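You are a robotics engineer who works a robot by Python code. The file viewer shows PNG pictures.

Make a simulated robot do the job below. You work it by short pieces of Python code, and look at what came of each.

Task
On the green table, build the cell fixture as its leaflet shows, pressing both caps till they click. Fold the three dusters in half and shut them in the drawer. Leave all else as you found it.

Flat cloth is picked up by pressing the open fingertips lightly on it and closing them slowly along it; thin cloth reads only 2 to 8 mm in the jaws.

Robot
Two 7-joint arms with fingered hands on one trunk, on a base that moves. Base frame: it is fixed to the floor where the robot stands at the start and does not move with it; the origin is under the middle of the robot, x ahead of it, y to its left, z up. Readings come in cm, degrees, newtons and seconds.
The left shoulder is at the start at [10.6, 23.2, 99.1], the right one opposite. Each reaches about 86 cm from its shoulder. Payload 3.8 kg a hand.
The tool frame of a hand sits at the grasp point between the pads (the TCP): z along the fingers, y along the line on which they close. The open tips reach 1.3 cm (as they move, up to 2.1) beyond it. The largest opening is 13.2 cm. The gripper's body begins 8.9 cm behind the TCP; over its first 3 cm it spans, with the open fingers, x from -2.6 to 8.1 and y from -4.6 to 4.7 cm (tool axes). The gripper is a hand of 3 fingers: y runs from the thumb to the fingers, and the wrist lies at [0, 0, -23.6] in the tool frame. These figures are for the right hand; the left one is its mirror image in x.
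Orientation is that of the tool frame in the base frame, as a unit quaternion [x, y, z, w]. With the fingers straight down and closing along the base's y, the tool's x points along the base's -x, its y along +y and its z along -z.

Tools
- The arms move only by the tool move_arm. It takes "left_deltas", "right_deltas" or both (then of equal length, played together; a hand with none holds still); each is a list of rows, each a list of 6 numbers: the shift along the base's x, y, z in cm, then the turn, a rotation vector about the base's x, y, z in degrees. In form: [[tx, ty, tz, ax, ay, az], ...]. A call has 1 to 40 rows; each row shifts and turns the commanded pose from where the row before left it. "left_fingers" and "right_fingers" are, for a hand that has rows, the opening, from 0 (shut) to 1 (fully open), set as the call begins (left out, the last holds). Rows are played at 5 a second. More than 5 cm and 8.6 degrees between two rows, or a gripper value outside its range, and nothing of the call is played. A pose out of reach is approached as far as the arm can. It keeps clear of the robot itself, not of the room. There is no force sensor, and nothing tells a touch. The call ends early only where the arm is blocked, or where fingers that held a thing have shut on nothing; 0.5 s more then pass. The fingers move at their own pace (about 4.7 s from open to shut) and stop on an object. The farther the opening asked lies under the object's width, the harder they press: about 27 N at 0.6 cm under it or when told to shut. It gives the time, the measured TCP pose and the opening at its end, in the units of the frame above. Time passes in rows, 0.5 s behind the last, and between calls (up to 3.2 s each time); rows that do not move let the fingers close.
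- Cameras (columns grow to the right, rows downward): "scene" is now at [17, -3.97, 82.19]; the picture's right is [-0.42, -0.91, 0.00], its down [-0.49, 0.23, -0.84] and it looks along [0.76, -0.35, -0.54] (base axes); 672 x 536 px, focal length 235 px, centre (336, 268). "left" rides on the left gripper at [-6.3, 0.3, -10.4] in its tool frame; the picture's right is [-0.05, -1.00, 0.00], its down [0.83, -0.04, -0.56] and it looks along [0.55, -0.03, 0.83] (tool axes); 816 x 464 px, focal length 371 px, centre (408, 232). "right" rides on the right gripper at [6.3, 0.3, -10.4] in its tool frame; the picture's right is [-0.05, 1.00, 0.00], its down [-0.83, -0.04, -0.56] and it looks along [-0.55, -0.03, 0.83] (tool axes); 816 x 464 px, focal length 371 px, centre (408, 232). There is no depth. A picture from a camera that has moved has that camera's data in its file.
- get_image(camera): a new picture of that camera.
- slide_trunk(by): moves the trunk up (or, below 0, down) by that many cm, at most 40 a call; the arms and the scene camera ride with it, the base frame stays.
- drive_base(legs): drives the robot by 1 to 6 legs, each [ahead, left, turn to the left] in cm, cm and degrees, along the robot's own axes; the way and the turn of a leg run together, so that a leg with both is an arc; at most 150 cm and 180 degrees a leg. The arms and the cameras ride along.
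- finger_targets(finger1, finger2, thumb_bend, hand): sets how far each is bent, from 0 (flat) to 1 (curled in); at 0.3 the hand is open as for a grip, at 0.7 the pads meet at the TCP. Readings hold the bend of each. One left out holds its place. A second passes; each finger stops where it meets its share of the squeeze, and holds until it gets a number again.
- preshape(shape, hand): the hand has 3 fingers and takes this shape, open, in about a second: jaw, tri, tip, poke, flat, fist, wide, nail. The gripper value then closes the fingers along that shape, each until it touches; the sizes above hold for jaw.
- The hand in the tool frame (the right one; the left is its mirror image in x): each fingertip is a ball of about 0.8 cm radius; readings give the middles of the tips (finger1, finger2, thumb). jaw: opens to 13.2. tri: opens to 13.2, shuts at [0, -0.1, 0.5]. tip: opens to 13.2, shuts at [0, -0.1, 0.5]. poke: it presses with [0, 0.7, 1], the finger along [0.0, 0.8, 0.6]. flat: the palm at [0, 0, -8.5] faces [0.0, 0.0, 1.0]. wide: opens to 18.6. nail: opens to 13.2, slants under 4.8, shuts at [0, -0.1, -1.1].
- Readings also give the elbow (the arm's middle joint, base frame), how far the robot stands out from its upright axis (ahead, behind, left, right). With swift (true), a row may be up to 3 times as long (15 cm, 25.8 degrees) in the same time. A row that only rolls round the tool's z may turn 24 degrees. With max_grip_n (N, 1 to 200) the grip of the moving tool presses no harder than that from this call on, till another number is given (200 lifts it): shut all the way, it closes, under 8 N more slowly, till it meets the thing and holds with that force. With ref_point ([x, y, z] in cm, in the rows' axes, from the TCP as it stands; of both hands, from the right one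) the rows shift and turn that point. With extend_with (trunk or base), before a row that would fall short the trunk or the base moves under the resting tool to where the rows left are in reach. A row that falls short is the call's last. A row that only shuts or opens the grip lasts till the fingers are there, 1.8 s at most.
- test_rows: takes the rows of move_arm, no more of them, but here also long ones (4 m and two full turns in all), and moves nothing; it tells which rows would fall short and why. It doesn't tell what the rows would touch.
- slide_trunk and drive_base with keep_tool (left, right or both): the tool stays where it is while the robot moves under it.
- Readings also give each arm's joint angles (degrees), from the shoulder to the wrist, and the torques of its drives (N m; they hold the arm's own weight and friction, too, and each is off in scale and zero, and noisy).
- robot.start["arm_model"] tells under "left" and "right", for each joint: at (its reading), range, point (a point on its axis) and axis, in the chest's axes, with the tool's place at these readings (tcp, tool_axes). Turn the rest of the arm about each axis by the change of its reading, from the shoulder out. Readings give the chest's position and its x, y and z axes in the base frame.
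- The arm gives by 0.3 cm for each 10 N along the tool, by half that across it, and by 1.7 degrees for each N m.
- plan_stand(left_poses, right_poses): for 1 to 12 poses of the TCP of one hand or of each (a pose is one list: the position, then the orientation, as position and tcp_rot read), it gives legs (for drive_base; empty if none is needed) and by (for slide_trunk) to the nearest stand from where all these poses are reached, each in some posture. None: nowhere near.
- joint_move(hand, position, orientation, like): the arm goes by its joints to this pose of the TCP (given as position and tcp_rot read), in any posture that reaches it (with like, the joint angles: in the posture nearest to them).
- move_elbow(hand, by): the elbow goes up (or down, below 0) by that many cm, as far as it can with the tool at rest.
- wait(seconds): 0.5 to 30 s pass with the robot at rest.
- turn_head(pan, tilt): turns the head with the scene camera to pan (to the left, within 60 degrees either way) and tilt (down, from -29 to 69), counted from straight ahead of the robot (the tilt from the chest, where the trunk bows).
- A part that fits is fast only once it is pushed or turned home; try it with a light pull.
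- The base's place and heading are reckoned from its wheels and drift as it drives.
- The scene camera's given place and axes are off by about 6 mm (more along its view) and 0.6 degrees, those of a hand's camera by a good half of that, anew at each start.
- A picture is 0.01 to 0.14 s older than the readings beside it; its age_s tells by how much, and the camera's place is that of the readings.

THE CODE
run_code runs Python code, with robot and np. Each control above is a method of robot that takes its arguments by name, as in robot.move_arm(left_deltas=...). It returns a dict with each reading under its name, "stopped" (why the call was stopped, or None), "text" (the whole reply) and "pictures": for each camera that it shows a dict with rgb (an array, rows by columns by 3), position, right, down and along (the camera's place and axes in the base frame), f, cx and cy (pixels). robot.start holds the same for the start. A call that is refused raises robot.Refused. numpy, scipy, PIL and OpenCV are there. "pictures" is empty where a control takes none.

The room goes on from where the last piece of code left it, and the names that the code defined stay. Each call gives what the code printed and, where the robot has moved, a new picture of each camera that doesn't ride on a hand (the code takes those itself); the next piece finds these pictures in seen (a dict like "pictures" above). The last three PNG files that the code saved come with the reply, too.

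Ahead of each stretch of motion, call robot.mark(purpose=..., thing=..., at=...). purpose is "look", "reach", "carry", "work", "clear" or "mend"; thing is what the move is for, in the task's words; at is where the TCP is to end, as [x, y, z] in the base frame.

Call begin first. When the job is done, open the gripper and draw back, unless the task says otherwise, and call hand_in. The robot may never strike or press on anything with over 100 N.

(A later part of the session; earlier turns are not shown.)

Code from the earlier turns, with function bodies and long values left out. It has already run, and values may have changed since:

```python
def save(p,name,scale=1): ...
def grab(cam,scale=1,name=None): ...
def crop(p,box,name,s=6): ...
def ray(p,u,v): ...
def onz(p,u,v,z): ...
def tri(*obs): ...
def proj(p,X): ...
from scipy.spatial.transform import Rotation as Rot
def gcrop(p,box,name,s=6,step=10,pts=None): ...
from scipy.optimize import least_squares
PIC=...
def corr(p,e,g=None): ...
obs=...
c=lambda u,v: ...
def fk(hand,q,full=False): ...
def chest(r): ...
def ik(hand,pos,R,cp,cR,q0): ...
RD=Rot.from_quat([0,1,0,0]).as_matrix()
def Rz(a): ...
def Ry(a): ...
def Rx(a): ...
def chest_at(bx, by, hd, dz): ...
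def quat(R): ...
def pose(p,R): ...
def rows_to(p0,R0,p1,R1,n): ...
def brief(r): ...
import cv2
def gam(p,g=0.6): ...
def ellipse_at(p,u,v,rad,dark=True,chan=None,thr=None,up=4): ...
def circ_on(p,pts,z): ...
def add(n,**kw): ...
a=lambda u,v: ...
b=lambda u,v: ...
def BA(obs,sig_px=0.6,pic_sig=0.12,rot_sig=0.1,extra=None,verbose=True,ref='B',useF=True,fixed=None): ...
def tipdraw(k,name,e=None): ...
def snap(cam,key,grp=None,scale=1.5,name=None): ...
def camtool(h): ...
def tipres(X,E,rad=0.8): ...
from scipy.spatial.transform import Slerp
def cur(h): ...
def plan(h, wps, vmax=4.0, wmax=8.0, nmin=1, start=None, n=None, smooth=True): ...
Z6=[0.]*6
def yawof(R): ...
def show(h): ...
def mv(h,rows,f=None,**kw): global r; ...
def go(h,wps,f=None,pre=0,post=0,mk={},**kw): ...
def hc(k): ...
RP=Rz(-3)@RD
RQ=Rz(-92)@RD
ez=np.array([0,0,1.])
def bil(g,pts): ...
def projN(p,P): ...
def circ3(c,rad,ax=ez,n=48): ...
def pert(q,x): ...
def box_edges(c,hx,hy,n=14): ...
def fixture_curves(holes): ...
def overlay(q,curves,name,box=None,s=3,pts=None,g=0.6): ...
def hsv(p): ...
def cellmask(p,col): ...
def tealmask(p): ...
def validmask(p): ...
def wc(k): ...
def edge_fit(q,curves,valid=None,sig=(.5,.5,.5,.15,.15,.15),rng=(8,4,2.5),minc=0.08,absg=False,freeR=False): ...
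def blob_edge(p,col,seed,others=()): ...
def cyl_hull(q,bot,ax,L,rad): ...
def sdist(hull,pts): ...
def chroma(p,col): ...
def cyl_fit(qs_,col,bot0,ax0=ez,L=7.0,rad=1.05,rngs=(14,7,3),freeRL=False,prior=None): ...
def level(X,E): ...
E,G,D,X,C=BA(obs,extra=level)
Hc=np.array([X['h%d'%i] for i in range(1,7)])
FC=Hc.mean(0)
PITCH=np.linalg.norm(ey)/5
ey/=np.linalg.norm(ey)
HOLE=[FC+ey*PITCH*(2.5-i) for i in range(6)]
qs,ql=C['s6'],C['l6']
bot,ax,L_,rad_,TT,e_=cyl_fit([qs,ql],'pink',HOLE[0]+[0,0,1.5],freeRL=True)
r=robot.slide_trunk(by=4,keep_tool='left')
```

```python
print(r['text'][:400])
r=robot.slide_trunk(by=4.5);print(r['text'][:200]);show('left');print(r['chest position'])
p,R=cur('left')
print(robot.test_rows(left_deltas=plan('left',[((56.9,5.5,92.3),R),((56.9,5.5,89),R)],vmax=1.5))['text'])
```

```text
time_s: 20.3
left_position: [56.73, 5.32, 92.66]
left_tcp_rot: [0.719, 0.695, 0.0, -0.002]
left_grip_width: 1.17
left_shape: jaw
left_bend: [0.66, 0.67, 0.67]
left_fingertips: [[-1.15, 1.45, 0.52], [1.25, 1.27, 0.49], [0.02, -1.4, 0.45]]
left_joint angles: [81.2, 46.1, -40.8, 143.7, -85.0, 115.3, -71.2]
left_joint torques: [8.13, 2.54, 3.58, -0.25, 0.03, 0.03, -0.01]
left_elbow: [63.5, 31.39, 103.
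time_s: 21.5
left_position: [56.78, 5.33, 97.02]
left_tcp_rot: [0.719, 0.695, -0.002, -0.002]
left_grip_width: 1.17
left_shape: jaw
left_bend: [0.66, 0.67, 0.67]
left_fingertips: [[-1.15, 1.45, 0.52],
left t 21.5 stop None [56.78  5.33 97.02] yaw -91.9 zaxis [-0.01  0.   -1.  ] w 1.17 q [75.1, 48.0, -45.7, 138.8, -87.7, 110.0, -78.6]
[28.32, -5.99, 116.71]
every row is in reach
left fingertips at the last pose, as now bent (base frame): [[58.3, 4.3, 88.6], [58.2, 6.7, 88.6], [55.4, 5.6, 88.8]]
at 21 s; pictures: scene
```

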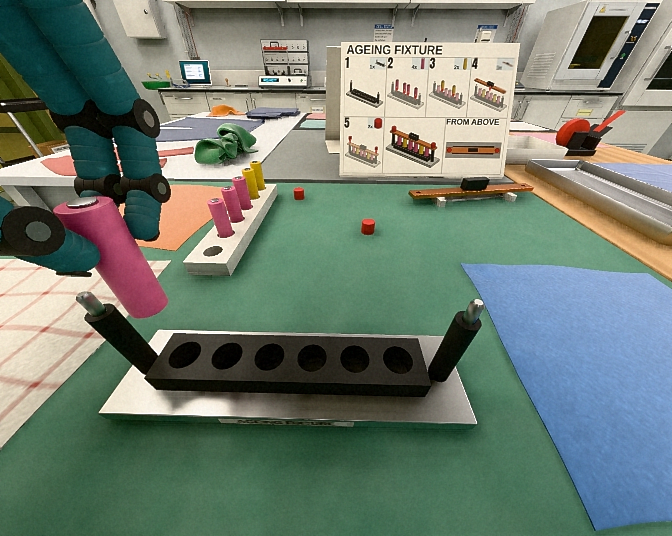

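```python
def cyl_fit(qs_,col,bot0,ax0=ez,L=6.85,rad=1.04,rngs=(14,7,3,2),freeRL=False):
    x=np.r_[bot0,ax0[:2]/ax0[2],L,rad];x0=x.copy()
    axf=lambda x:np.r_[x[3:5],1]/np.linalg.norm(np.r_[x[3:5],1])
    ch=[chroma(q,col) for q in qs_];cm=[cellmask(q,col).astype(np.float32) for q in qs_]
    rgb=[cv2.GaussianBlur(q['rgb'].astype(np.float32),(0,0),0.5) for q in qs_]
    tm=[cv2.dilate(cv2.morphologyEx((tealmask(q)&(q['rgb'].max(2)>25)).astype(np.uint8),cv2.MORPH_OPEN,np.ones((3,3),np.uint8)),np.ones((3,3),np.uint8)).astype(np.float32) for q in qs_]
    sig=np.array([1,1,1,.2,.2,.3 if freeRL else .02,.1 if freeRL else .005])
    for rg in rngs:
        TT=[]
        for q,c,m,t,im in zip(qs_,ch,cm,tm,rgb):
            hl=cyl_hull(q,x[:3],axf(x),x[5],x[6]);hl=np.vstack([hl,hl[:1]]);d=np.r_[0,np.cumsum(np.linalg.norm(np.diff(hl,axis=0),axis=1))]
            ss=np.arange(0,d[-1],2.5);uv=np.c_[np.interp(ss,d,hl[:,0]),np.interp(ss,d,hl[:,1])]
            tt=np.roll(uv,-1,0)-np.roll(uv,1,0);n=np.c_[tt[:,1],-tt[:,0]];n/=np.linalg.norm(n,axis=1)[:,None]
            if np.mean(np.sum((uv-uv.mean(0))*n,1))<0: n=-n
            s=np.arange(-rg,rg+.01,.25);T=[];H,W=c.shape
            for u,nn in zip(uv,n):
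                if not(3<u[0]<W-3 and 3<u[1]<H-3): continue
                Ln=u+np.outer(s,nn);gc=bil(c,Ln-.75*nn)-bil(c,Ln+.75*nn)
                if rg>5: gr=gc;th=.025
                else: gr=np.sqrt(sum((bil(im[...,i],Ln-.6*nn)-bil(im[...,i],Ln+.6*nn))**2 for i in range(3)));th=15
                j=np.argmax(gr)
                if gr[j]<th or j in(0,len(s)-1): continue
                if bil(m,Ln[j]-np.outer([2.5,4,6],nn)).max()<.5 or bil(m,Ln[j]+np.outer([4],nn)).max()>.5 or bil(t,Ln[j]+np.outer([1.5,3],nn)).max()>.5: continue
                T.append(Ln[j])
            TT.append(np.array(T))
        def f(x):
            return np.concatenate([sdist(cyl_hull(q,x[:3],axf(x),x[5],x[6]),T) for q,T in zip(qs_,TT) if len(T)]+[(x-x0)/sig])
        sol=least_squares(f,x,loss='cauchy' if rg<5 else 'soft_l1',f_scale=0.8,x_scale=sig);x=sol.x
    return x[:3],axf(x),x[5],x[6],TT,np.median(np.abs(sol.fun[:-7]))
bot,ax,L_,rad_,TT,e_=cyl_fit([C['s6'],C['l6']],'pink',HOLE[0]+[0,0,1.5],freeRL=True)
print(bot-HOLE[0],np.degrees(ax[:2]),L_,rad_,e_)
def align_rot(a,b_):
    v=np.cross(a,b_);s=np.linalg.norm(v)
    return np.eye(3) if s<1e-9 else Rot.from_rotvec(v/s*np.arctan2(s,a@b_)).as_matrix()
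def target_for(k,qfit,bot,ax,goal,h='left'):
    rd=PIC[k]['rd'];t=np.array(rd[h+'_position']);R=Rot.from_quat(rd[h+'_tcp_rot']).as_matrix()
    off=qfit['position']-hc(k)['position']
    Rc=align_rot(ax,ez);bb=bot-(t+off)
    return goal-off-Rc@bb,Rc@R,R.T@bb,R.T@ax,off
tp,tR,bt,at,off=target_for('l6',C['l6'],bot,ax,HOLE[0]+[0,0,0.6]);print(tp,bt,at,off)
rows=plan('left',[(tp,tR)],vmax=1.8)
t=robot.test_rows(left_deltas=rows+[[0,0,-1.3,0,0,0]]*2)['text'];print(t)
if t.startswith('every'):
    mv('left',rows);snap('left','l8');snap('scene','s8',scale=2)
```

```text
[-0.23 -0.15  1.69] [ 2.44 -1.79] 6.765029198827077 1.034547906714271 0.2656660579673278
[56.67  5.66 91.58] [ 0.01 -0.05  5.58] [-0.03  0.04 -1.  ] [ 0.19  0.08 -0.14]
every row is in reach
left fingertips at the last pose, as now bent (base frame): [[58.1, 4.4, 88.7], [57.9, 6.8, 88.6], [55.2, 5.7, 88.7]]
left t 22.9 stop None [56.54  5.66 91.66] yaw -91.9 zaxis [ 0.04 -0.03 -1.  ] w 1.17 q [72.6, 52.9, -57.2, 141.9, -99.6, 99.4, -80.9]
at 23 s; pictures: scene, left.png, scene.png
```

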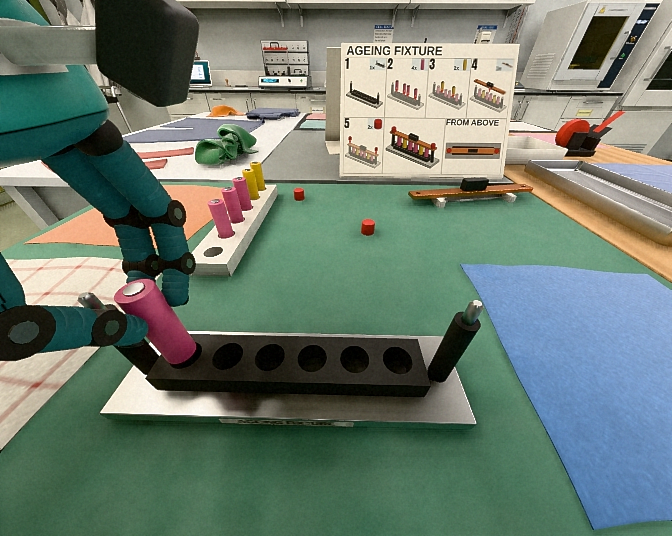

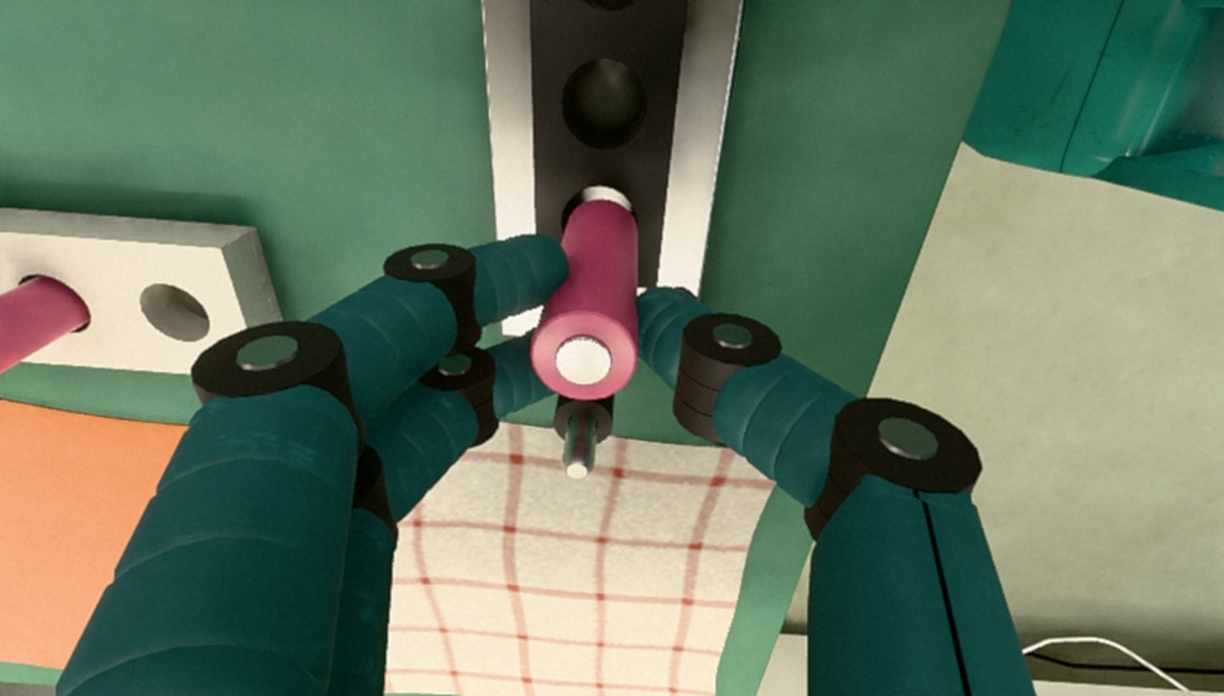

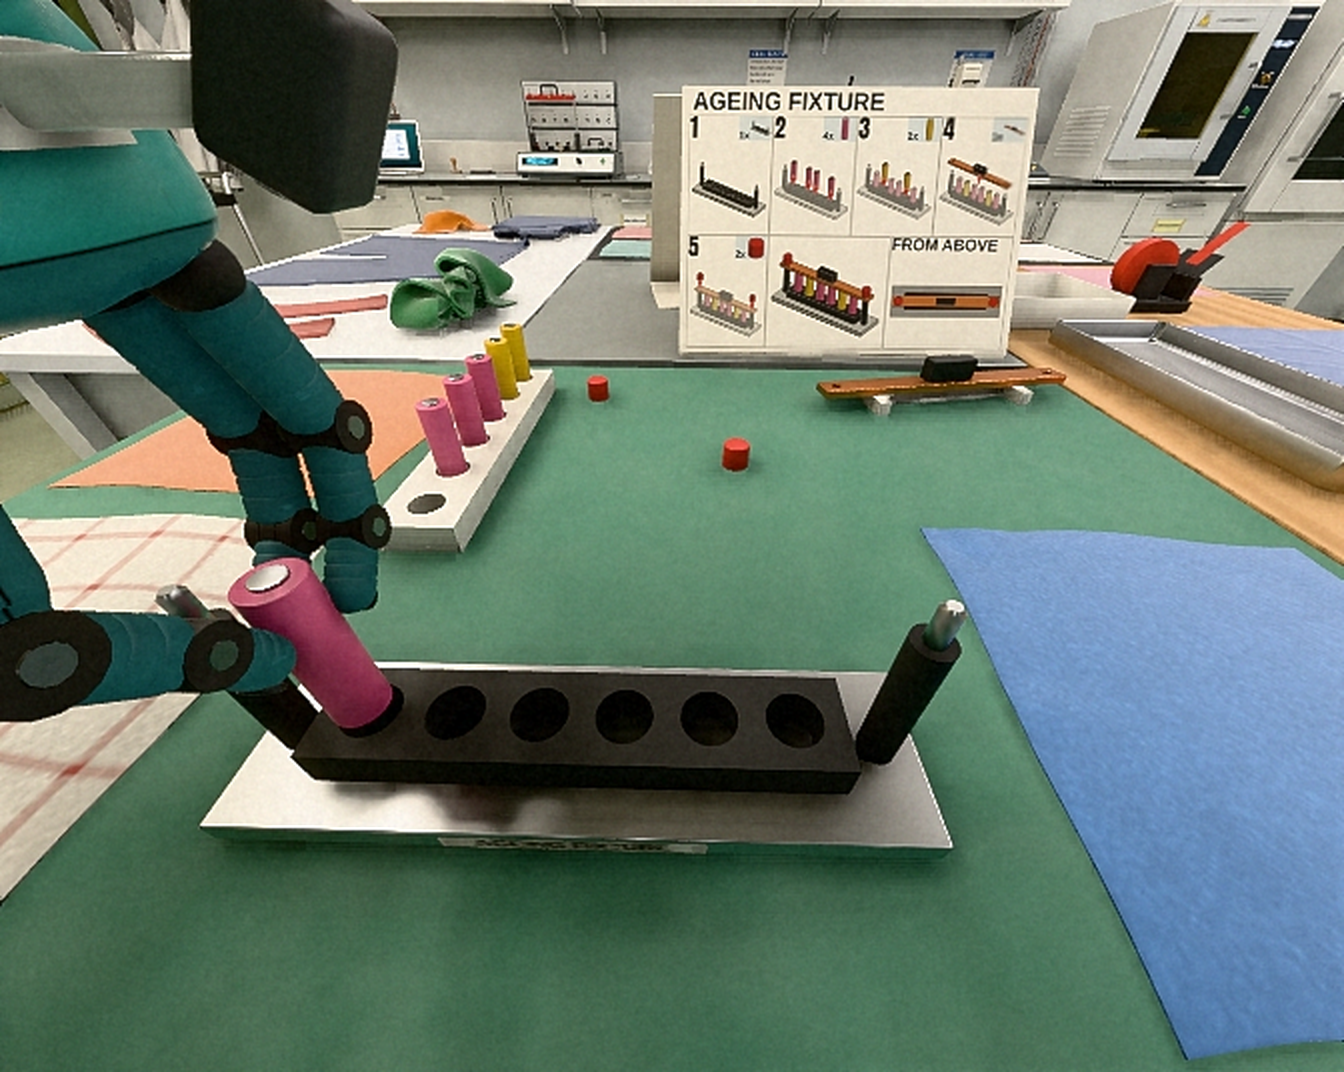

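```python
def measure(kl,ks,col,hi,empty,dz=0.6,h='left',draw=True):
    qs,xs,Ts,es=edge_fit(wc(ks),fixture_curves(empty),validmask(PIC[ks]),sig=(.3,.3,.2,.08,.08,.08))
    ql,xl,Tl,el=edge_fit(wc(kl),fixture_curves([i for i in empty if i>=hi-1 and i<=hi+3]),validmask(PIC[kl]),sig=(.3,.3,.05,.08,.08,.08),rng=(10,5,3,2),absg=True)
    print('scene fit',xs[:6],len(Ts),round(es,2),'hand fit',xl[:6],len(Tl),round(el,2))
    bot,ax,L_,rad_,TT,e_=cyl_fit([qs,ql],col,HOLE[hi]+[0,0,dz],L=6.8,rad=1.04)
    print('foot-hole',bot-HOLE[hi],'lean',np.degrees(ax[:2]),round(e_,2),[len(t) for t in TT])
    if draw:
        u,v=proj(qs,HOLE[hi]+[0,0,3]).astype(int)
        overlay(qs,[cyl_hull(qs,bot,ax,L_,rad_)]+fixture_curves(empty),'c1.png',(max(u-90,0),max(v-90,0),u+90,v+80),4,TT[0])
        overlay(ql,[cyl_hull(ql,bot,ax,L_,rad_)]+fixture_curves(empty),'c2.png',(300,0,500,320),3,np.vstack([TT[1],Tl]))
    return qs,ql,bot,ax
qs,ql,bot,ax=measure('l8','s8','pink',0,range(6))
```

```text
scene fit [-0.02  0.02 -0.02  0.   -0.   -0.02] 264 0.02 hand fit [-0.03  0.07 -0.    0.01  0.    0.01] 74 0.52
foot-hole [-0.13  0.01  0.73] lean [0.06 0.2 ] 0.3 [57, 88]
at 23 s; pictures: c1.png, c2.png
```

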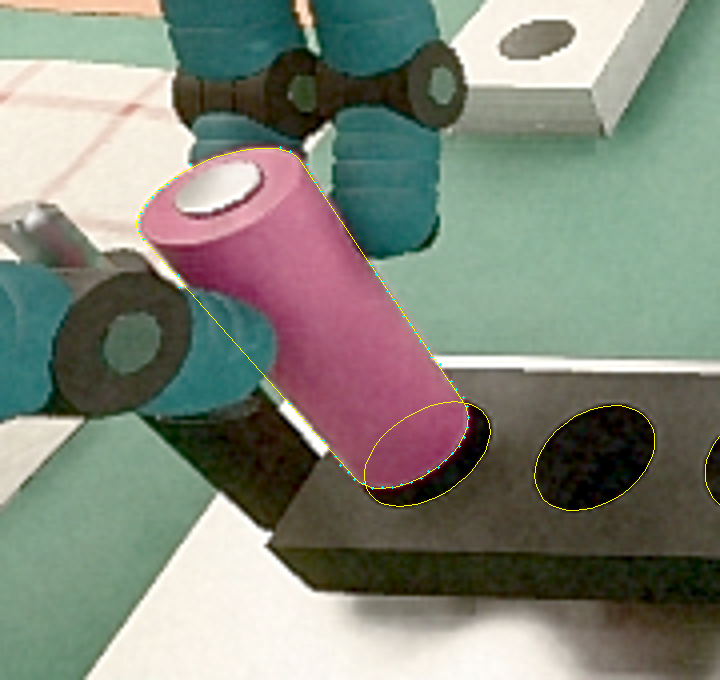

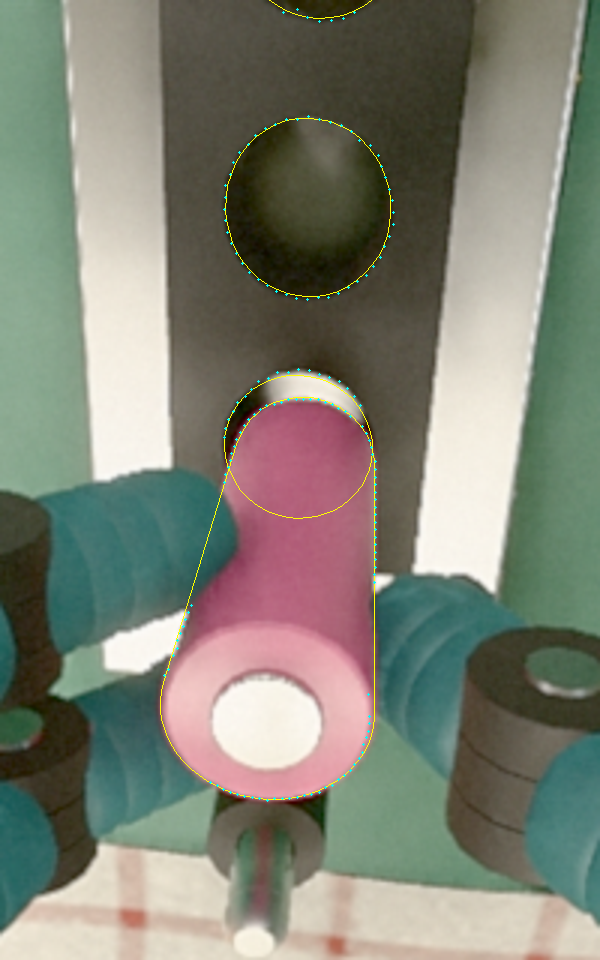

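```python
mv('left',[[0.13,0,-0.1,0,0,0],[0,0,-0.3,0,0,0],[0,0,-0.4,0,0,0],[0,0,-0.5,0,0,0],[0,0,-0.6,0,0,0],[0,0,-0.5,0,0,0],[0,0,-0.25,0,0,0]])
snap('left','l9');snap('scene','s9',scale=0)
qs,ql,bot,ax=measure('l9','s9','pink',0,range(1,6),dz=-1.9)
```

```text
left t 24.5 stop None [56.75  5.71 89.08] yaw -91.9 zaxis [ 0.04 -0.03 -1.  ] w 1.21 q [69.6, 52.6, -60.1, 140.8, -104.9, 97.9, -82.6]
scene fit [-0.02  0.01 -0.03 -0.01 -0.    0.  ] 240 0.0 hand fit [-0.04  0.13 -0.18 -0.    0.    0.01] 51 0.39
foot-hole [ 0.05 -0.07 -0.29] lean [0.19 3.56] 0.4 [40, 71]
at 24 s; pictures: scene, left.png, c1.png, c2.png
```

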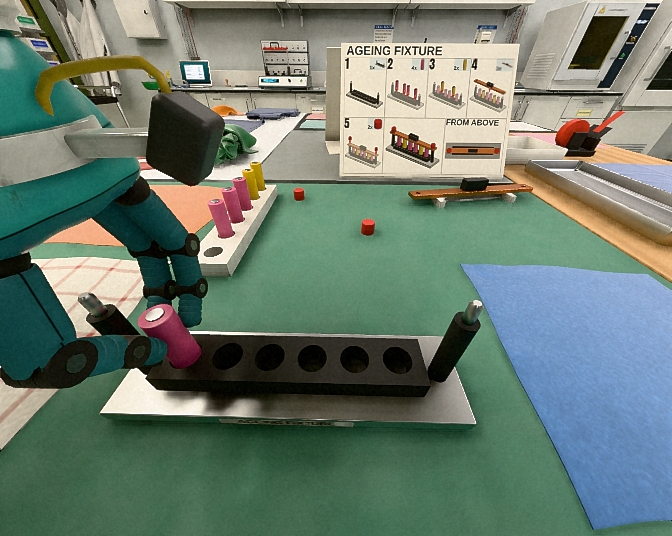

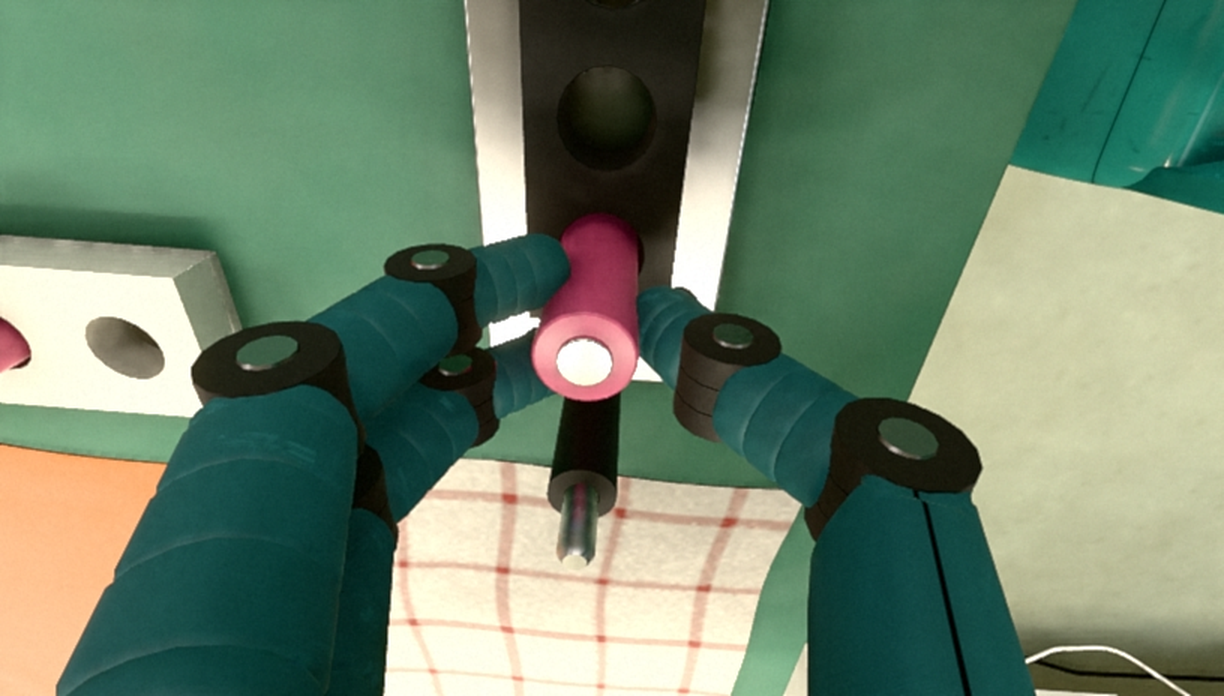

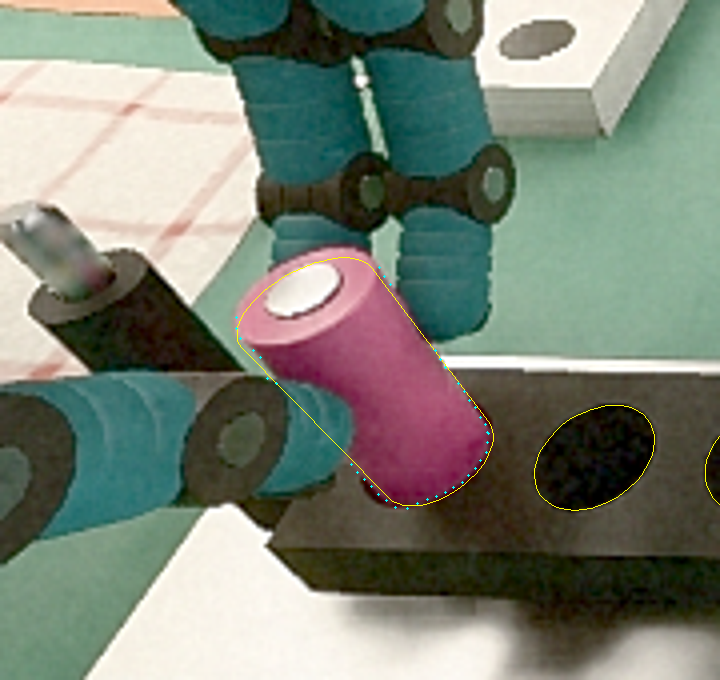

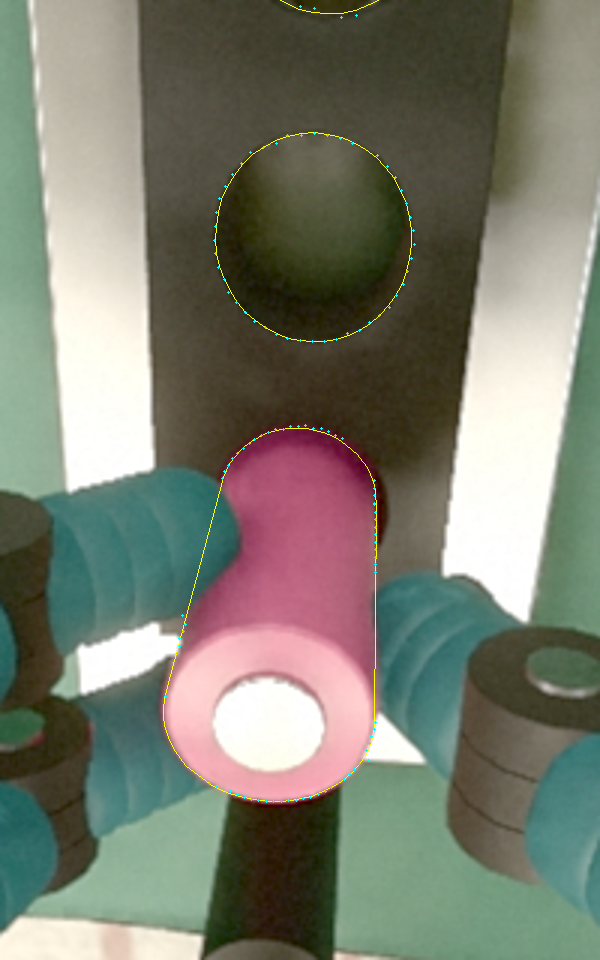

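```python
robot.mark(purpose="clear", thing="first pink cell", at=[56.8,5.7,94])
mv('left',[Z6]*2,f=0.32)
p,R=cur('left')
robot.mark(purpose="reach", thing="second pink cell", at=[77.3,9.4,88.2])
T=np.array([77.26,9.4,88.2])
rows=plan('left',[(p+[0.1,0,3.5],R),((61,6,95),Rz(-80)@RD),((74,9,95),Rz(-12)@RD),(T+[0,0,4],RP),(T,RP)],vmax=3.2)
t=robot.test_rows(left_deltas=rows)['text'];print(t)
assert t.startswith('every')
mv('left',rows);snap('left','l10')
q=hc('l10')
```

```text
left t 26.0 stop None [56.75  5.72 89.08] yaw -91.9 zaxis [ 0.04 -0.03 -1.  ] w 4.17 q [69.6, 52.6, -60.1, 140.9, -104.9, 97.9, -82.6]
every row is in reach
left fingertips at the last pose, as now bent (base frame): [[78.6, 12.2, 87.7], [76.2, 12.3, 87.7], [77.1, 6.4, 87.8]]
left t 29.5 stop None [77.21  9.37 88.21] yaw -2.7 zaxis [ 0.    0.01 -1.  ] w 4.17 q [76.7, 50.3, -59.8, 96.8, -101.2, 92.9, -32.0]
at 29 s; pictures: scene, left.png
```

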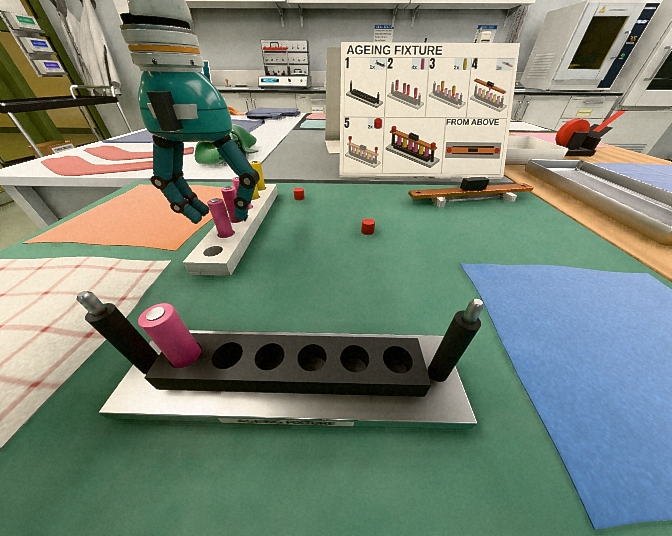

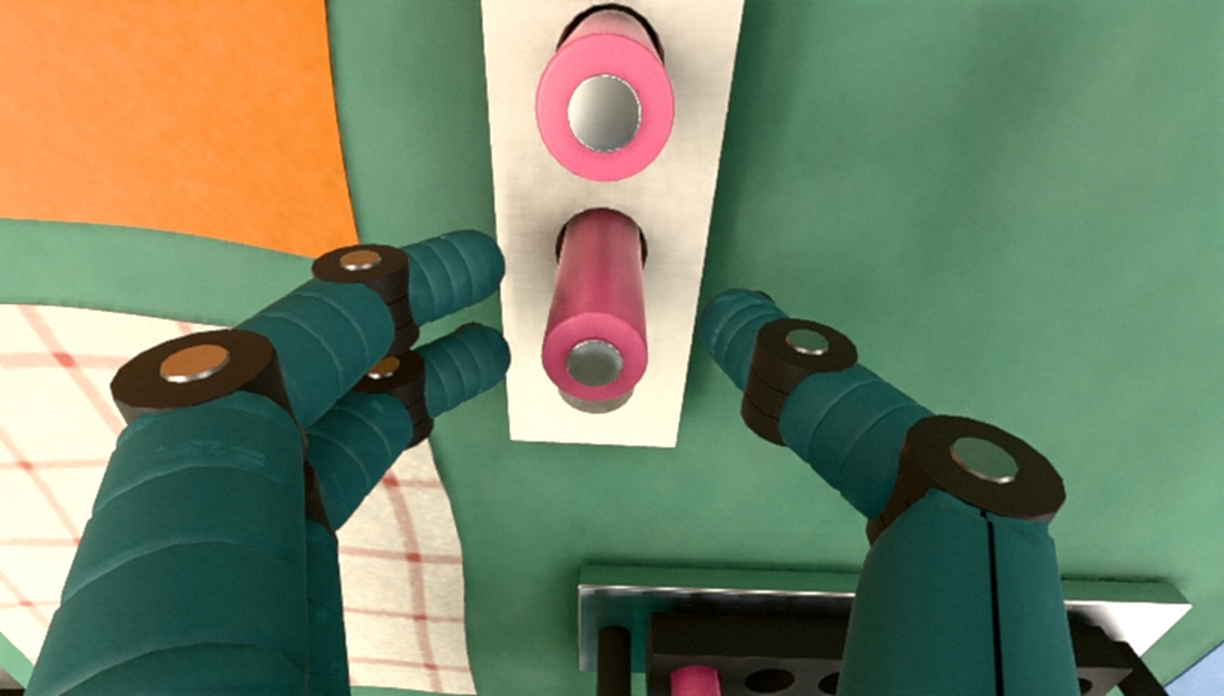

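```python
print('next cell',onz(q,*a(604,113),89.35),'this',onz(q,*a(595,363),89.35))
mv('left',[[0,-0.15,0,0,0,0],Z6,Z6],f=0.0,max_grip_n=12);print(r['left_fingertips'])
snap('left','l11',scale=0)
def carry_rows(hi,Rt,bt=np.array([-0.05,0.1,5.65]),dz=1.0,off=np.array([0.19,0.1,-0.14])):
    p,R=cur('left');T=HOLE[hi]+[0,0,dz]-off-Rt@bt
    mid=np.array([63.5,T[1]*0.85+p[1]*0.15,96.5])
    sl=Slerp([0,1],Rot.from_matrix([R,Rt]))
    return plan('left',[(p+[0,0,3.0],R),(p+[-1.5,-1.5,7.0],sl(0.12).as_matrix()),(mid,sl(0.9).as_matrix()),(T+[0.3,0,2.2],Rt),(T,Rt)],vmax=3.2),T
rows,T=carry_rows(2,RQ)
robot.mark(purpose="carry", thing="second pink cell", at=list(map(float,T-[0,0,2.9])))
t=robot.test_rows(left_deltas=rows+[[0,0,-1.5,0,0,0]]*2)['text'];print(t)
assert t.startswith('every') and r['left_grip_width']>0.9
mv('left',rows);snap('left','l12');snap('scene','s12',scale=0)
qs,ql,bot,ax=measure('l12','s12','pink',2,range(1,6),dz=1.0)
```

```text
next cell [81.75  9.37 89.35] this [77.17  9.58 89.35]
left t 30.6 stop None [77.3   9.23 88.2 ] yaw -2.7 zaxis [ 0.  0. -1.] w 1.36 q [76.8, 50.0, -59.9, 96.5, -101.3, 92.8, -32.0]
[[-1.25, 1.61, 0.61], [1.22, 1.87, 0.53], [0.02, -1.49, 0.52]]
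every row is in reach
left fingertips at the last pose, as now bent (base frame): [[58.1, -2.5, 88.4], [58.3, -0.1, 88.5], [54.9, -1.2, 88.5]]
left t 34.2 stop None [56.42 -1.27 92.02] yaw -91.9 zaxis [ 0. -0. -1.] w 1.13 q [85.4, 40.7, -67.1, 132.8, -96.1, 96.1, -73.0]
scene fit [-0.01  0.01 -0.04  0.   -0.   -0.02] 218 0.03 hand fit [-0.03  0.09 -0.02  0.01  0.   -0.01] 73 0.53
foot-hole [-0.02  0.16  1.1 ] lean [ 2.09 -1.51] 0.24 [47, 62]
at 34 s; pictures: scene, left.png, c1.png, c2.png
```

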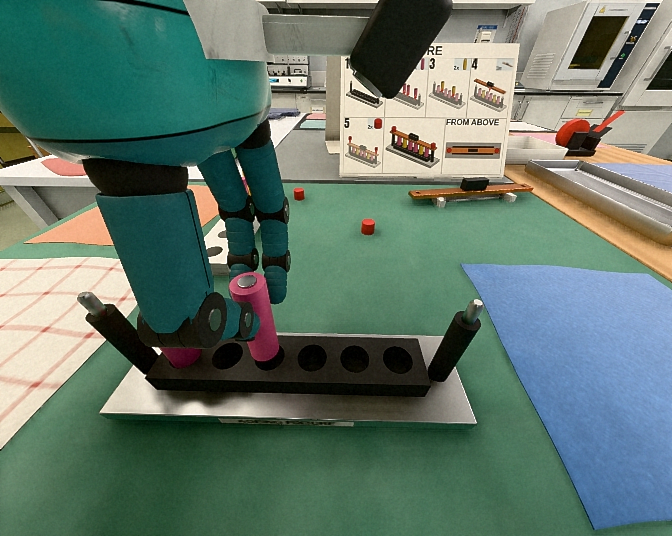

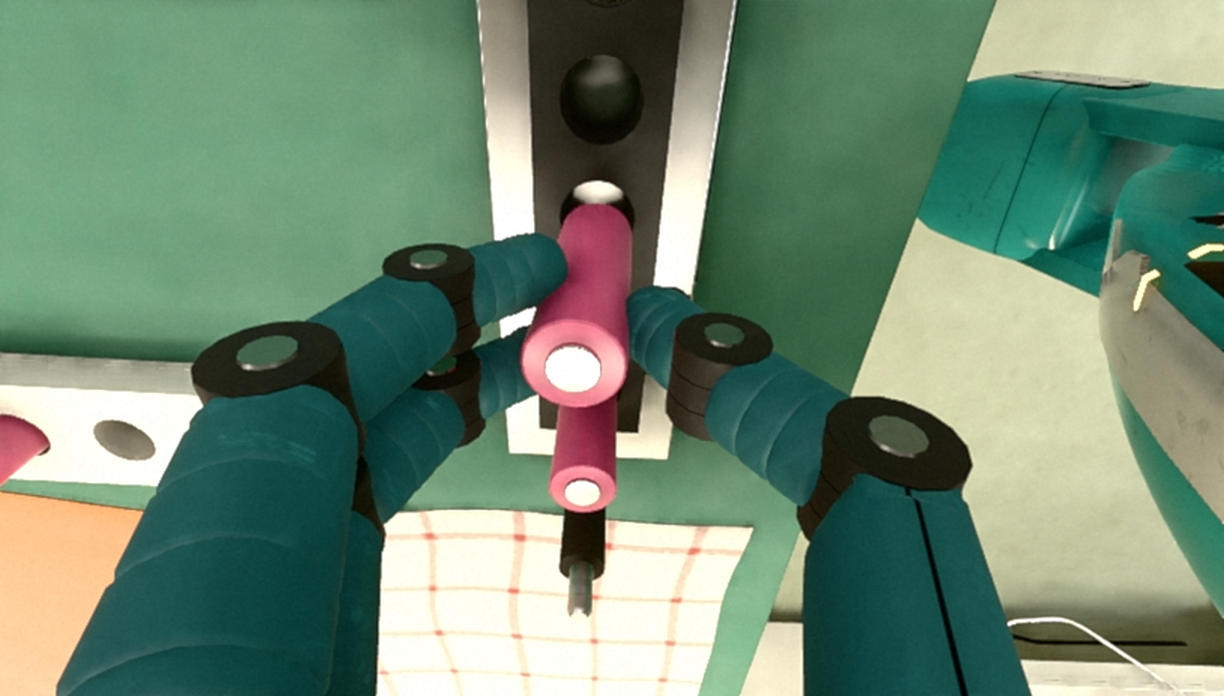

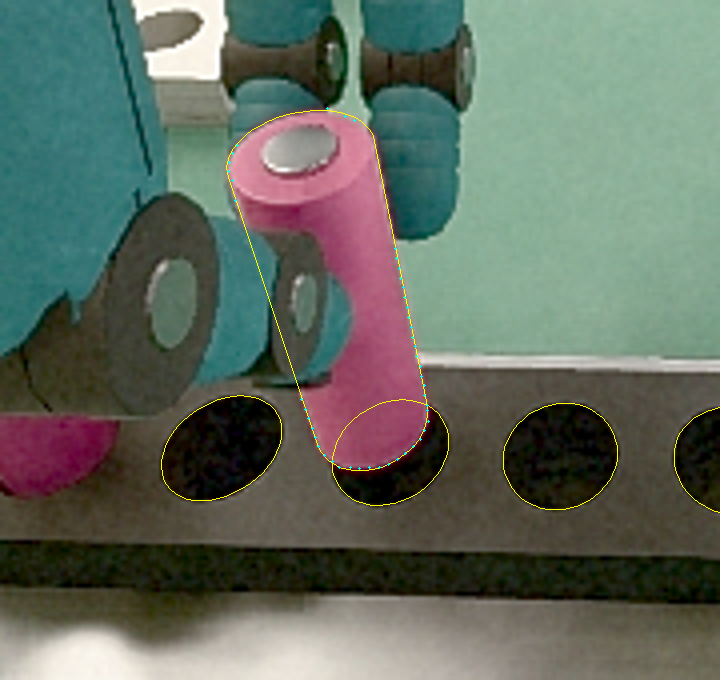

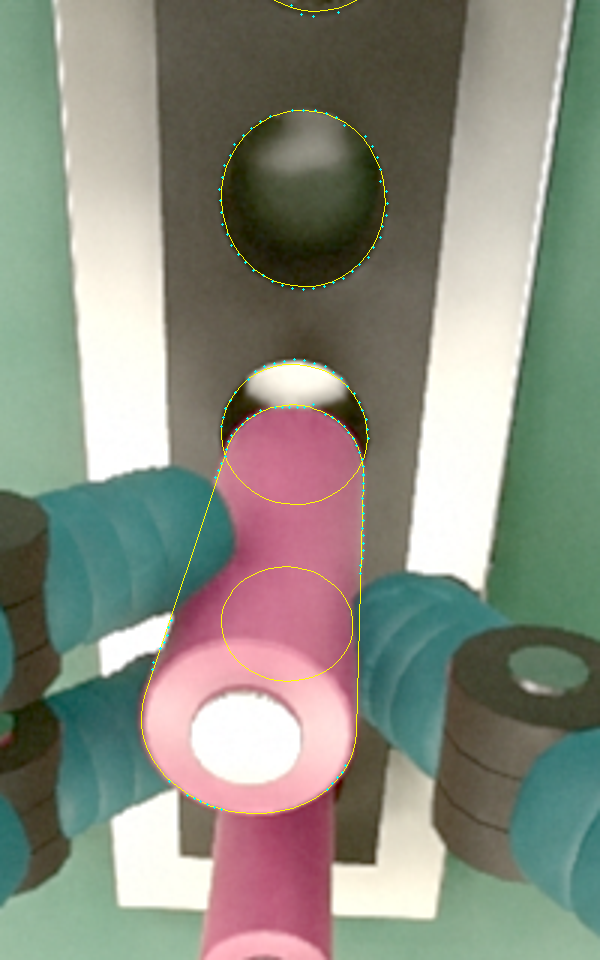

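```python
def insert(kl,qs,ql,bot,ax,hi,col,empty,key,depth=1.95):
    global r
    tp,tR,bt,at,off=target_for(kl,ql,bot,ax,HOLE[hi]+[0,0,0.45]);print('target',tp,'foot in tool',bt,at,off)
    rows=plan('left',[(tp,tR)],vmax=1.0,wmax=2.5,nmin=2)
    t=robot.test_rows(left_deltas=rows+[[0,0,-1.2,0,0,0]]*2)['text']
    assert t.startswith('every'),t
    mv('left',rows);snap('left','l'+key,scale=0);snap('scene','s'+key,scale=0)
    qs,ql,bot,ax=measure('l'+key,'s'+key,col,hi,empty,dz=0.45,draw=False)
    d=HOLE[hi]-bot
    assert np.linalg.norm(d[:2])<0.3 and abs(d[2]+0.45)<0.35 and np.degrees(np.linalg.norm(ax[:2]))<1.8
    tot=-d[2]+depth
    w=np.array([.04,.1,.16,.22,.24,.16,.08])
    rows=[[0,0,-tot*x,0,0,0] for x in w];rows[0][0]=float(d[0]);rows[0][1]=float(d[1])
    mv('left',rows);snap('left','l'+key+'b')
insert('l12',qs,ql,bot,ax,2,'pink',range(1,6),'13')
```

```text
target [56.23 -1.29 91.36] foot in tool [0.12 0.13 5.51] [-0.03  0.04 -1.  ] [ 0.18  0.13 -0.15]
left t 35.1 stop None [56.24 -1.31 91.41] yaw -91.9 zaxis [ 0.03 -0.03 -1.  ] w 1.13 q [84.4, 41.1, -67.8, 134.9, -99.5, 95.2, -71.8]
scene fit [-0.03  0.01 -0.02 -0.01  0.    0.01] 182 0.04 hand fit [-0.04  0.08  0.01  0.01  0.   -0.  ] 71 0.57
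foot-hole [-0.04 -0.01  0.49] lean [ 0.34 -0.29] 0.26 [48, 69]
left t 36.7 stop None [56.29 -1.3  89.01] yaw -91.9 zaxis [ 0.03 -0.02 -1.  ] w 1.13 q [81.9, 40.7, -70.6, 134.1, -103.8, 93.9, -72.7]
at 37 s; pictures: scene, left.png
```

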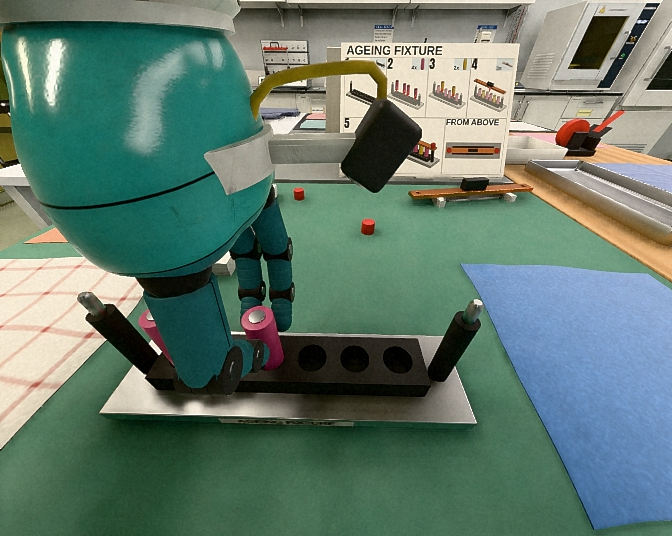

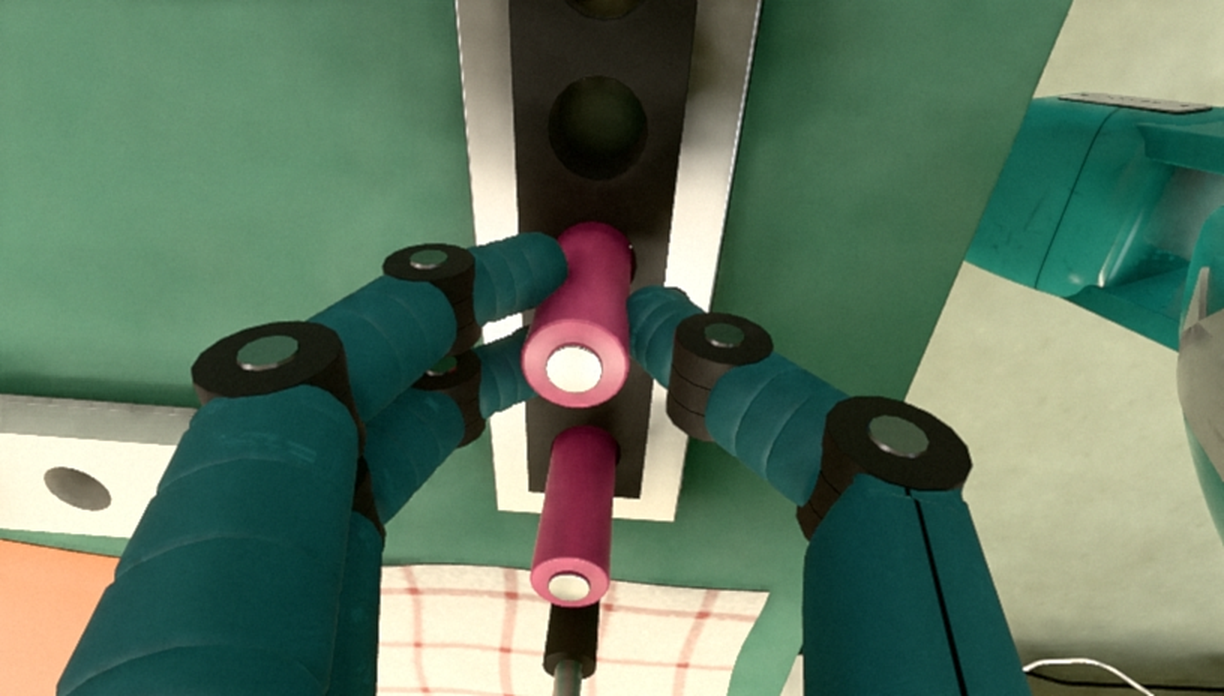

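```python
RQc=align_rot(RQ@np.array([-0.028,0.038,-1])/np.linalg.norm([-0.028,0.038,-1]),ez)@RQ
def fetch(T,name,key,prev,Rp=RP):
    p,R=cur('left')
    robot.mark(purpose="clear", thing=prev, at=list(map(float,p+[0,0,4])))
    mv('left',[Z6]*2,f=0.32)
    p,R=cur('left');T=np.array(T,float)
    robot.mark(purpose="reach", thing=name, at=list(map(float,T)))
    sl=Slerp([0,1],Rot.from_matrix([R,Rp]))
    rows=plan('left',[(p+[0.1,0,3.5],R),(p+[4.5,0.12*(T[1]-p[1]),5.8],sl(.1).as_matrix()),(T+[-3.5,-0.8,6.5],sl(.9).as_matrix()),(T+[0,0,4],Rp),(T,Rp)],vmax=3.4)
    t=robot.test_rows(left_deltas=rows)['text']
    assert t.startswith('every'),t
    mv('left',rows);return snap('left',key)
def button(k,u,v,rad=45):
    p=PIC[k];h=hsv(p);m=((h[...,1]<60)).astype(np.uint8);m=cv2.morphologyEx(m,cv2.MORPH_OPEN,np.ones((5,5),np.uint8))
    n,lab,st,ce=cv2.connectedComponentsWithStats(m)
    best=min([i for i in range(1,n) if 400<st[i,4]<3000],key=lambda i:np.hypot(ce[i][0]-u,ce[i][1]-v))
    return ce[best]+.5,st[best,4]
fetch((81.8,9.1,88.2),'third pink cell','l14','second pink cell')
for uv in ((397,242),(403,75)):
    c_,A_=button('l14',*uv);print(c_,A_,onz(hc('l14'),*c_,89.35))
c_,_=button('l14',397,242);P=onz(hc('l14'),*c_,89.35);p,_=cur('left');print(P-p)
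assert abs(P[0]-p[0])<0.25 and abs(P[1]-p[1]-0.28)<0.25
mv('left',[Z6]*3,f=0.0,max_grip_n=12);print(r['left_fingertips'])
rows,T=carry_rows(3,RQc,bt=np.array([0.08,0.07,5.52]),dz=0.7,off=np.array([0.18,0.12,-0.15]))
robot.mark(purpose="carry", thing="third pink cell", at=list(map(float,T-[0,0,2.6])))
t=robot.test_rows(left_deltas=rows+[[0,0,-1.3,0,0,0]]*2)['text'];print(t)
assert t.startswith('every') and r['left_grip_width']>0.9
mv('left',rows);snap('left','l15');snap('scene','s15',scale=0)
qs,ql,bot,ax=measure('l15','s15','pink',3,[3,4,5],dz=0.7)
```

```text
left t 38.1 stop None [56.29 -1.32 88.92] yaw -91.8 zaxis [ 0.03 -0.03 -1.  ] w 4.21 q [81.8, 40.6, -70.7, 134.0, -104.0, 93.8, -72.7]
left t 41.5 stop None [81.87  9.13 88.26] yaw -3.6 zaxis [ 0.    0.01 -1.  ] w 4.21 q [81.7, 46.3, -63.6, 83.6, -99.7, 90.5, -39.9]
[397.72 240.68] 496 [81.81  9.31 89.35]
[401.3   80.23] 1866 [86.25  9.11 89.35]
[-0.06  0.18  1.09]
left t 43.7 stop None [81.84  9.13 88.24] yaw -3.6 zaxis [ 0.    0.01 -1.  ] w 1.05 q [81.6, 46.3, -63.6, 83.7, -99.8, 90.5, -39.9]
[[-1.2, 1.46, 0.59], [1.26, 1.52, 0.47], [-0.1, -1.33, 0.34]]
every row is in reach
left fingertips at the last pose, as now bent (base frame): [[57.5, -5.9, 88.5], [57.7, -3.5, 88.5], [54.8, -4.6, 88.6]]
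left t 47.3 stop None [56.11 -4.68 91.6 ] yaw -91.8 zaxis [ 0.04 -0.03 -1.  ] w 1.09 q [86.5, 34.9, -68.6, 130.7, -99.8, 95.7, -69.4]
scene fit [-0.03  0.01 -0.    0.01  0.   -0.01] 108 0.09 hand fit [-0.04  0.09  0.03  0.01  0.   -0.  ] 76 0.52
foot-hole [-0.07  0.08  0.6 ] lean [-0.72 -0.46] 0.25 [32, 69]
at 47 s; pictures: scene, left.png, c1.png, c2.png
```

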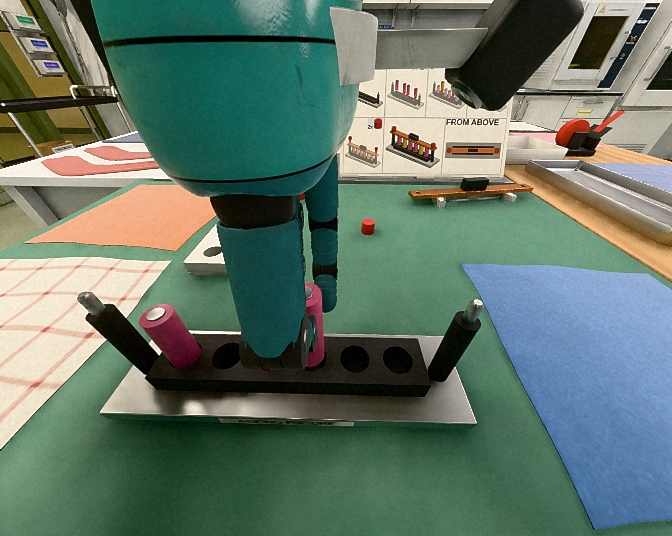

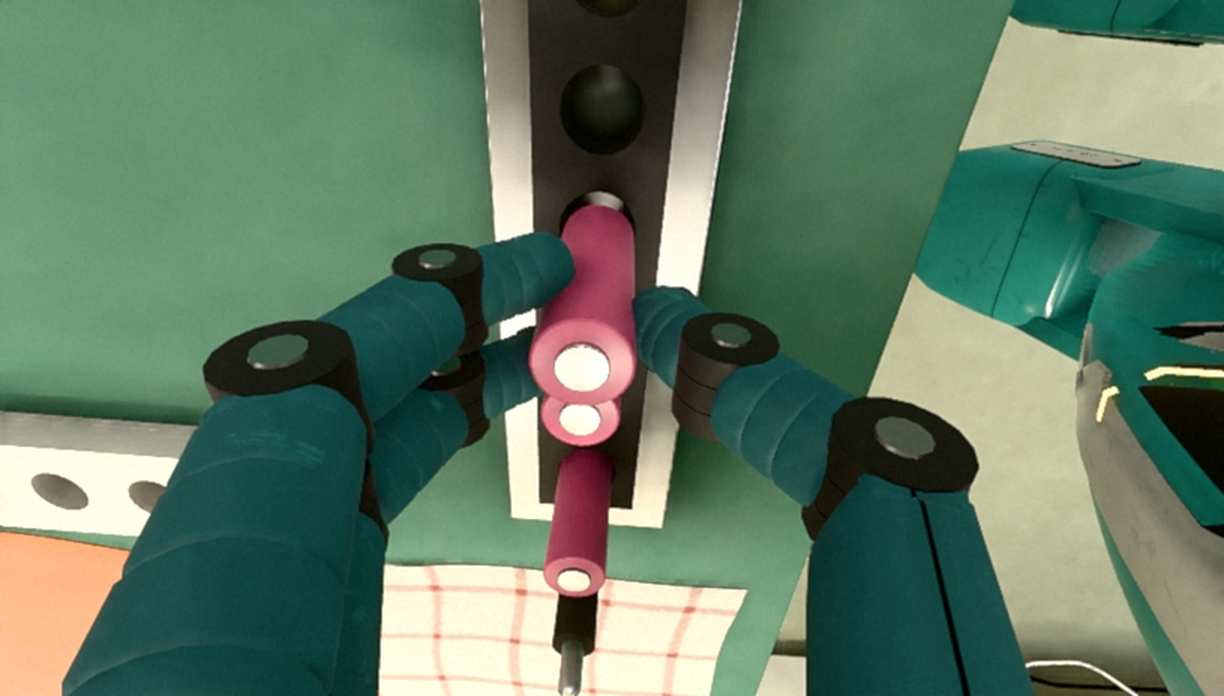

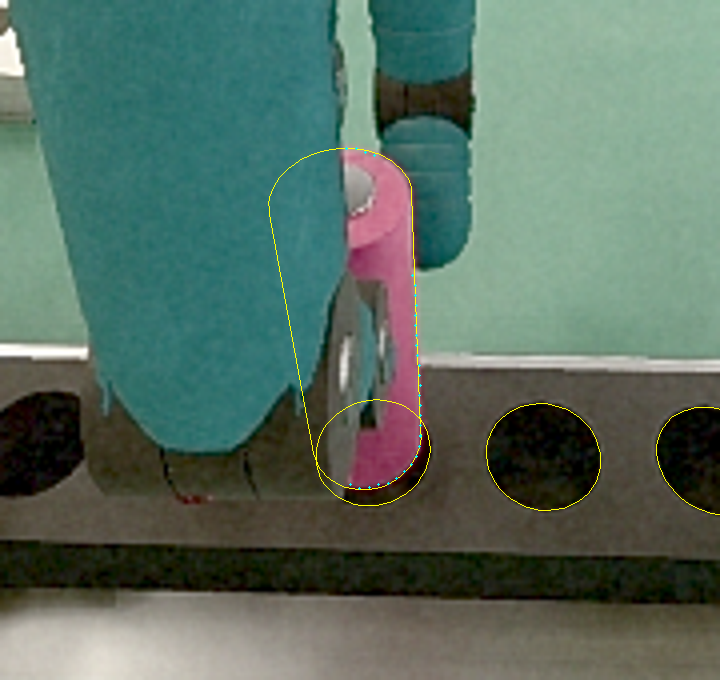

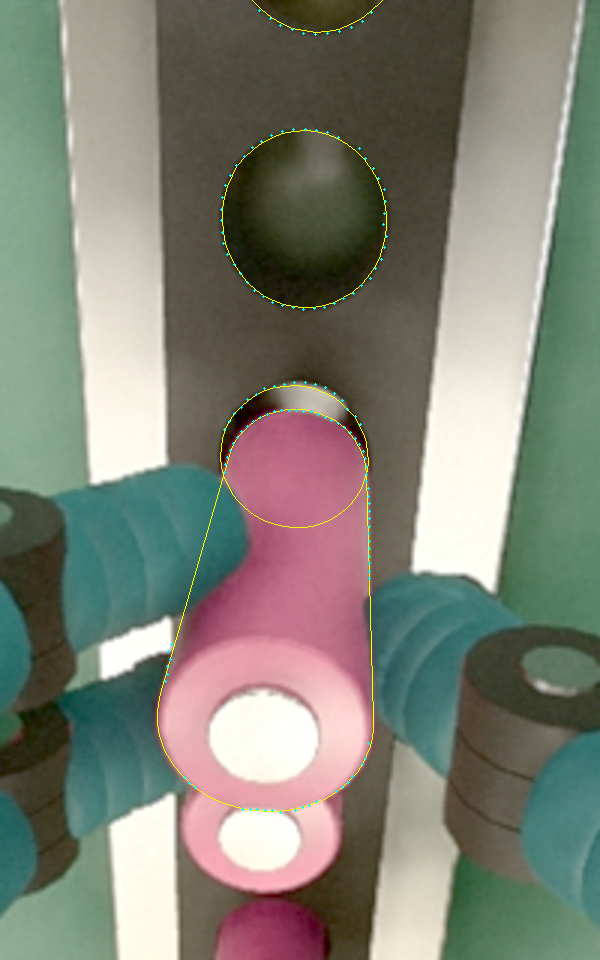

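```python
def lower(bot,hi,key,depth=1.95):
    d=HOLE[hi]-bot;tot=-d[2]+depth
    w=np.array([.04,.09,.14,.22,.26,.17,.08])
    rows=[[0,0,-tot*x,0,0,0] for x in w];rows[0][0]=float(d[0]);rows[0][1]=float(d[1])
    mv('left',rows);snap('left',key)
lower(bot,3,'l16')
print(button('l15',388,245),button('l16',388,245))
```

```text
left t 49.0 stop None [56.25 -4.67 89.08] yaw -91.8 zaxis [ 0.04 -0.03 -1.  ] w 1.05 q [84.1, 34.5, -71.5, 129.8, -103.9, 94.1, -70.4]
(array([388.18, 245.53]), np.int32(909)) (array([388.15, 245.28]), np.int32(910))
at 49 s; pictures: scene, left.png
```

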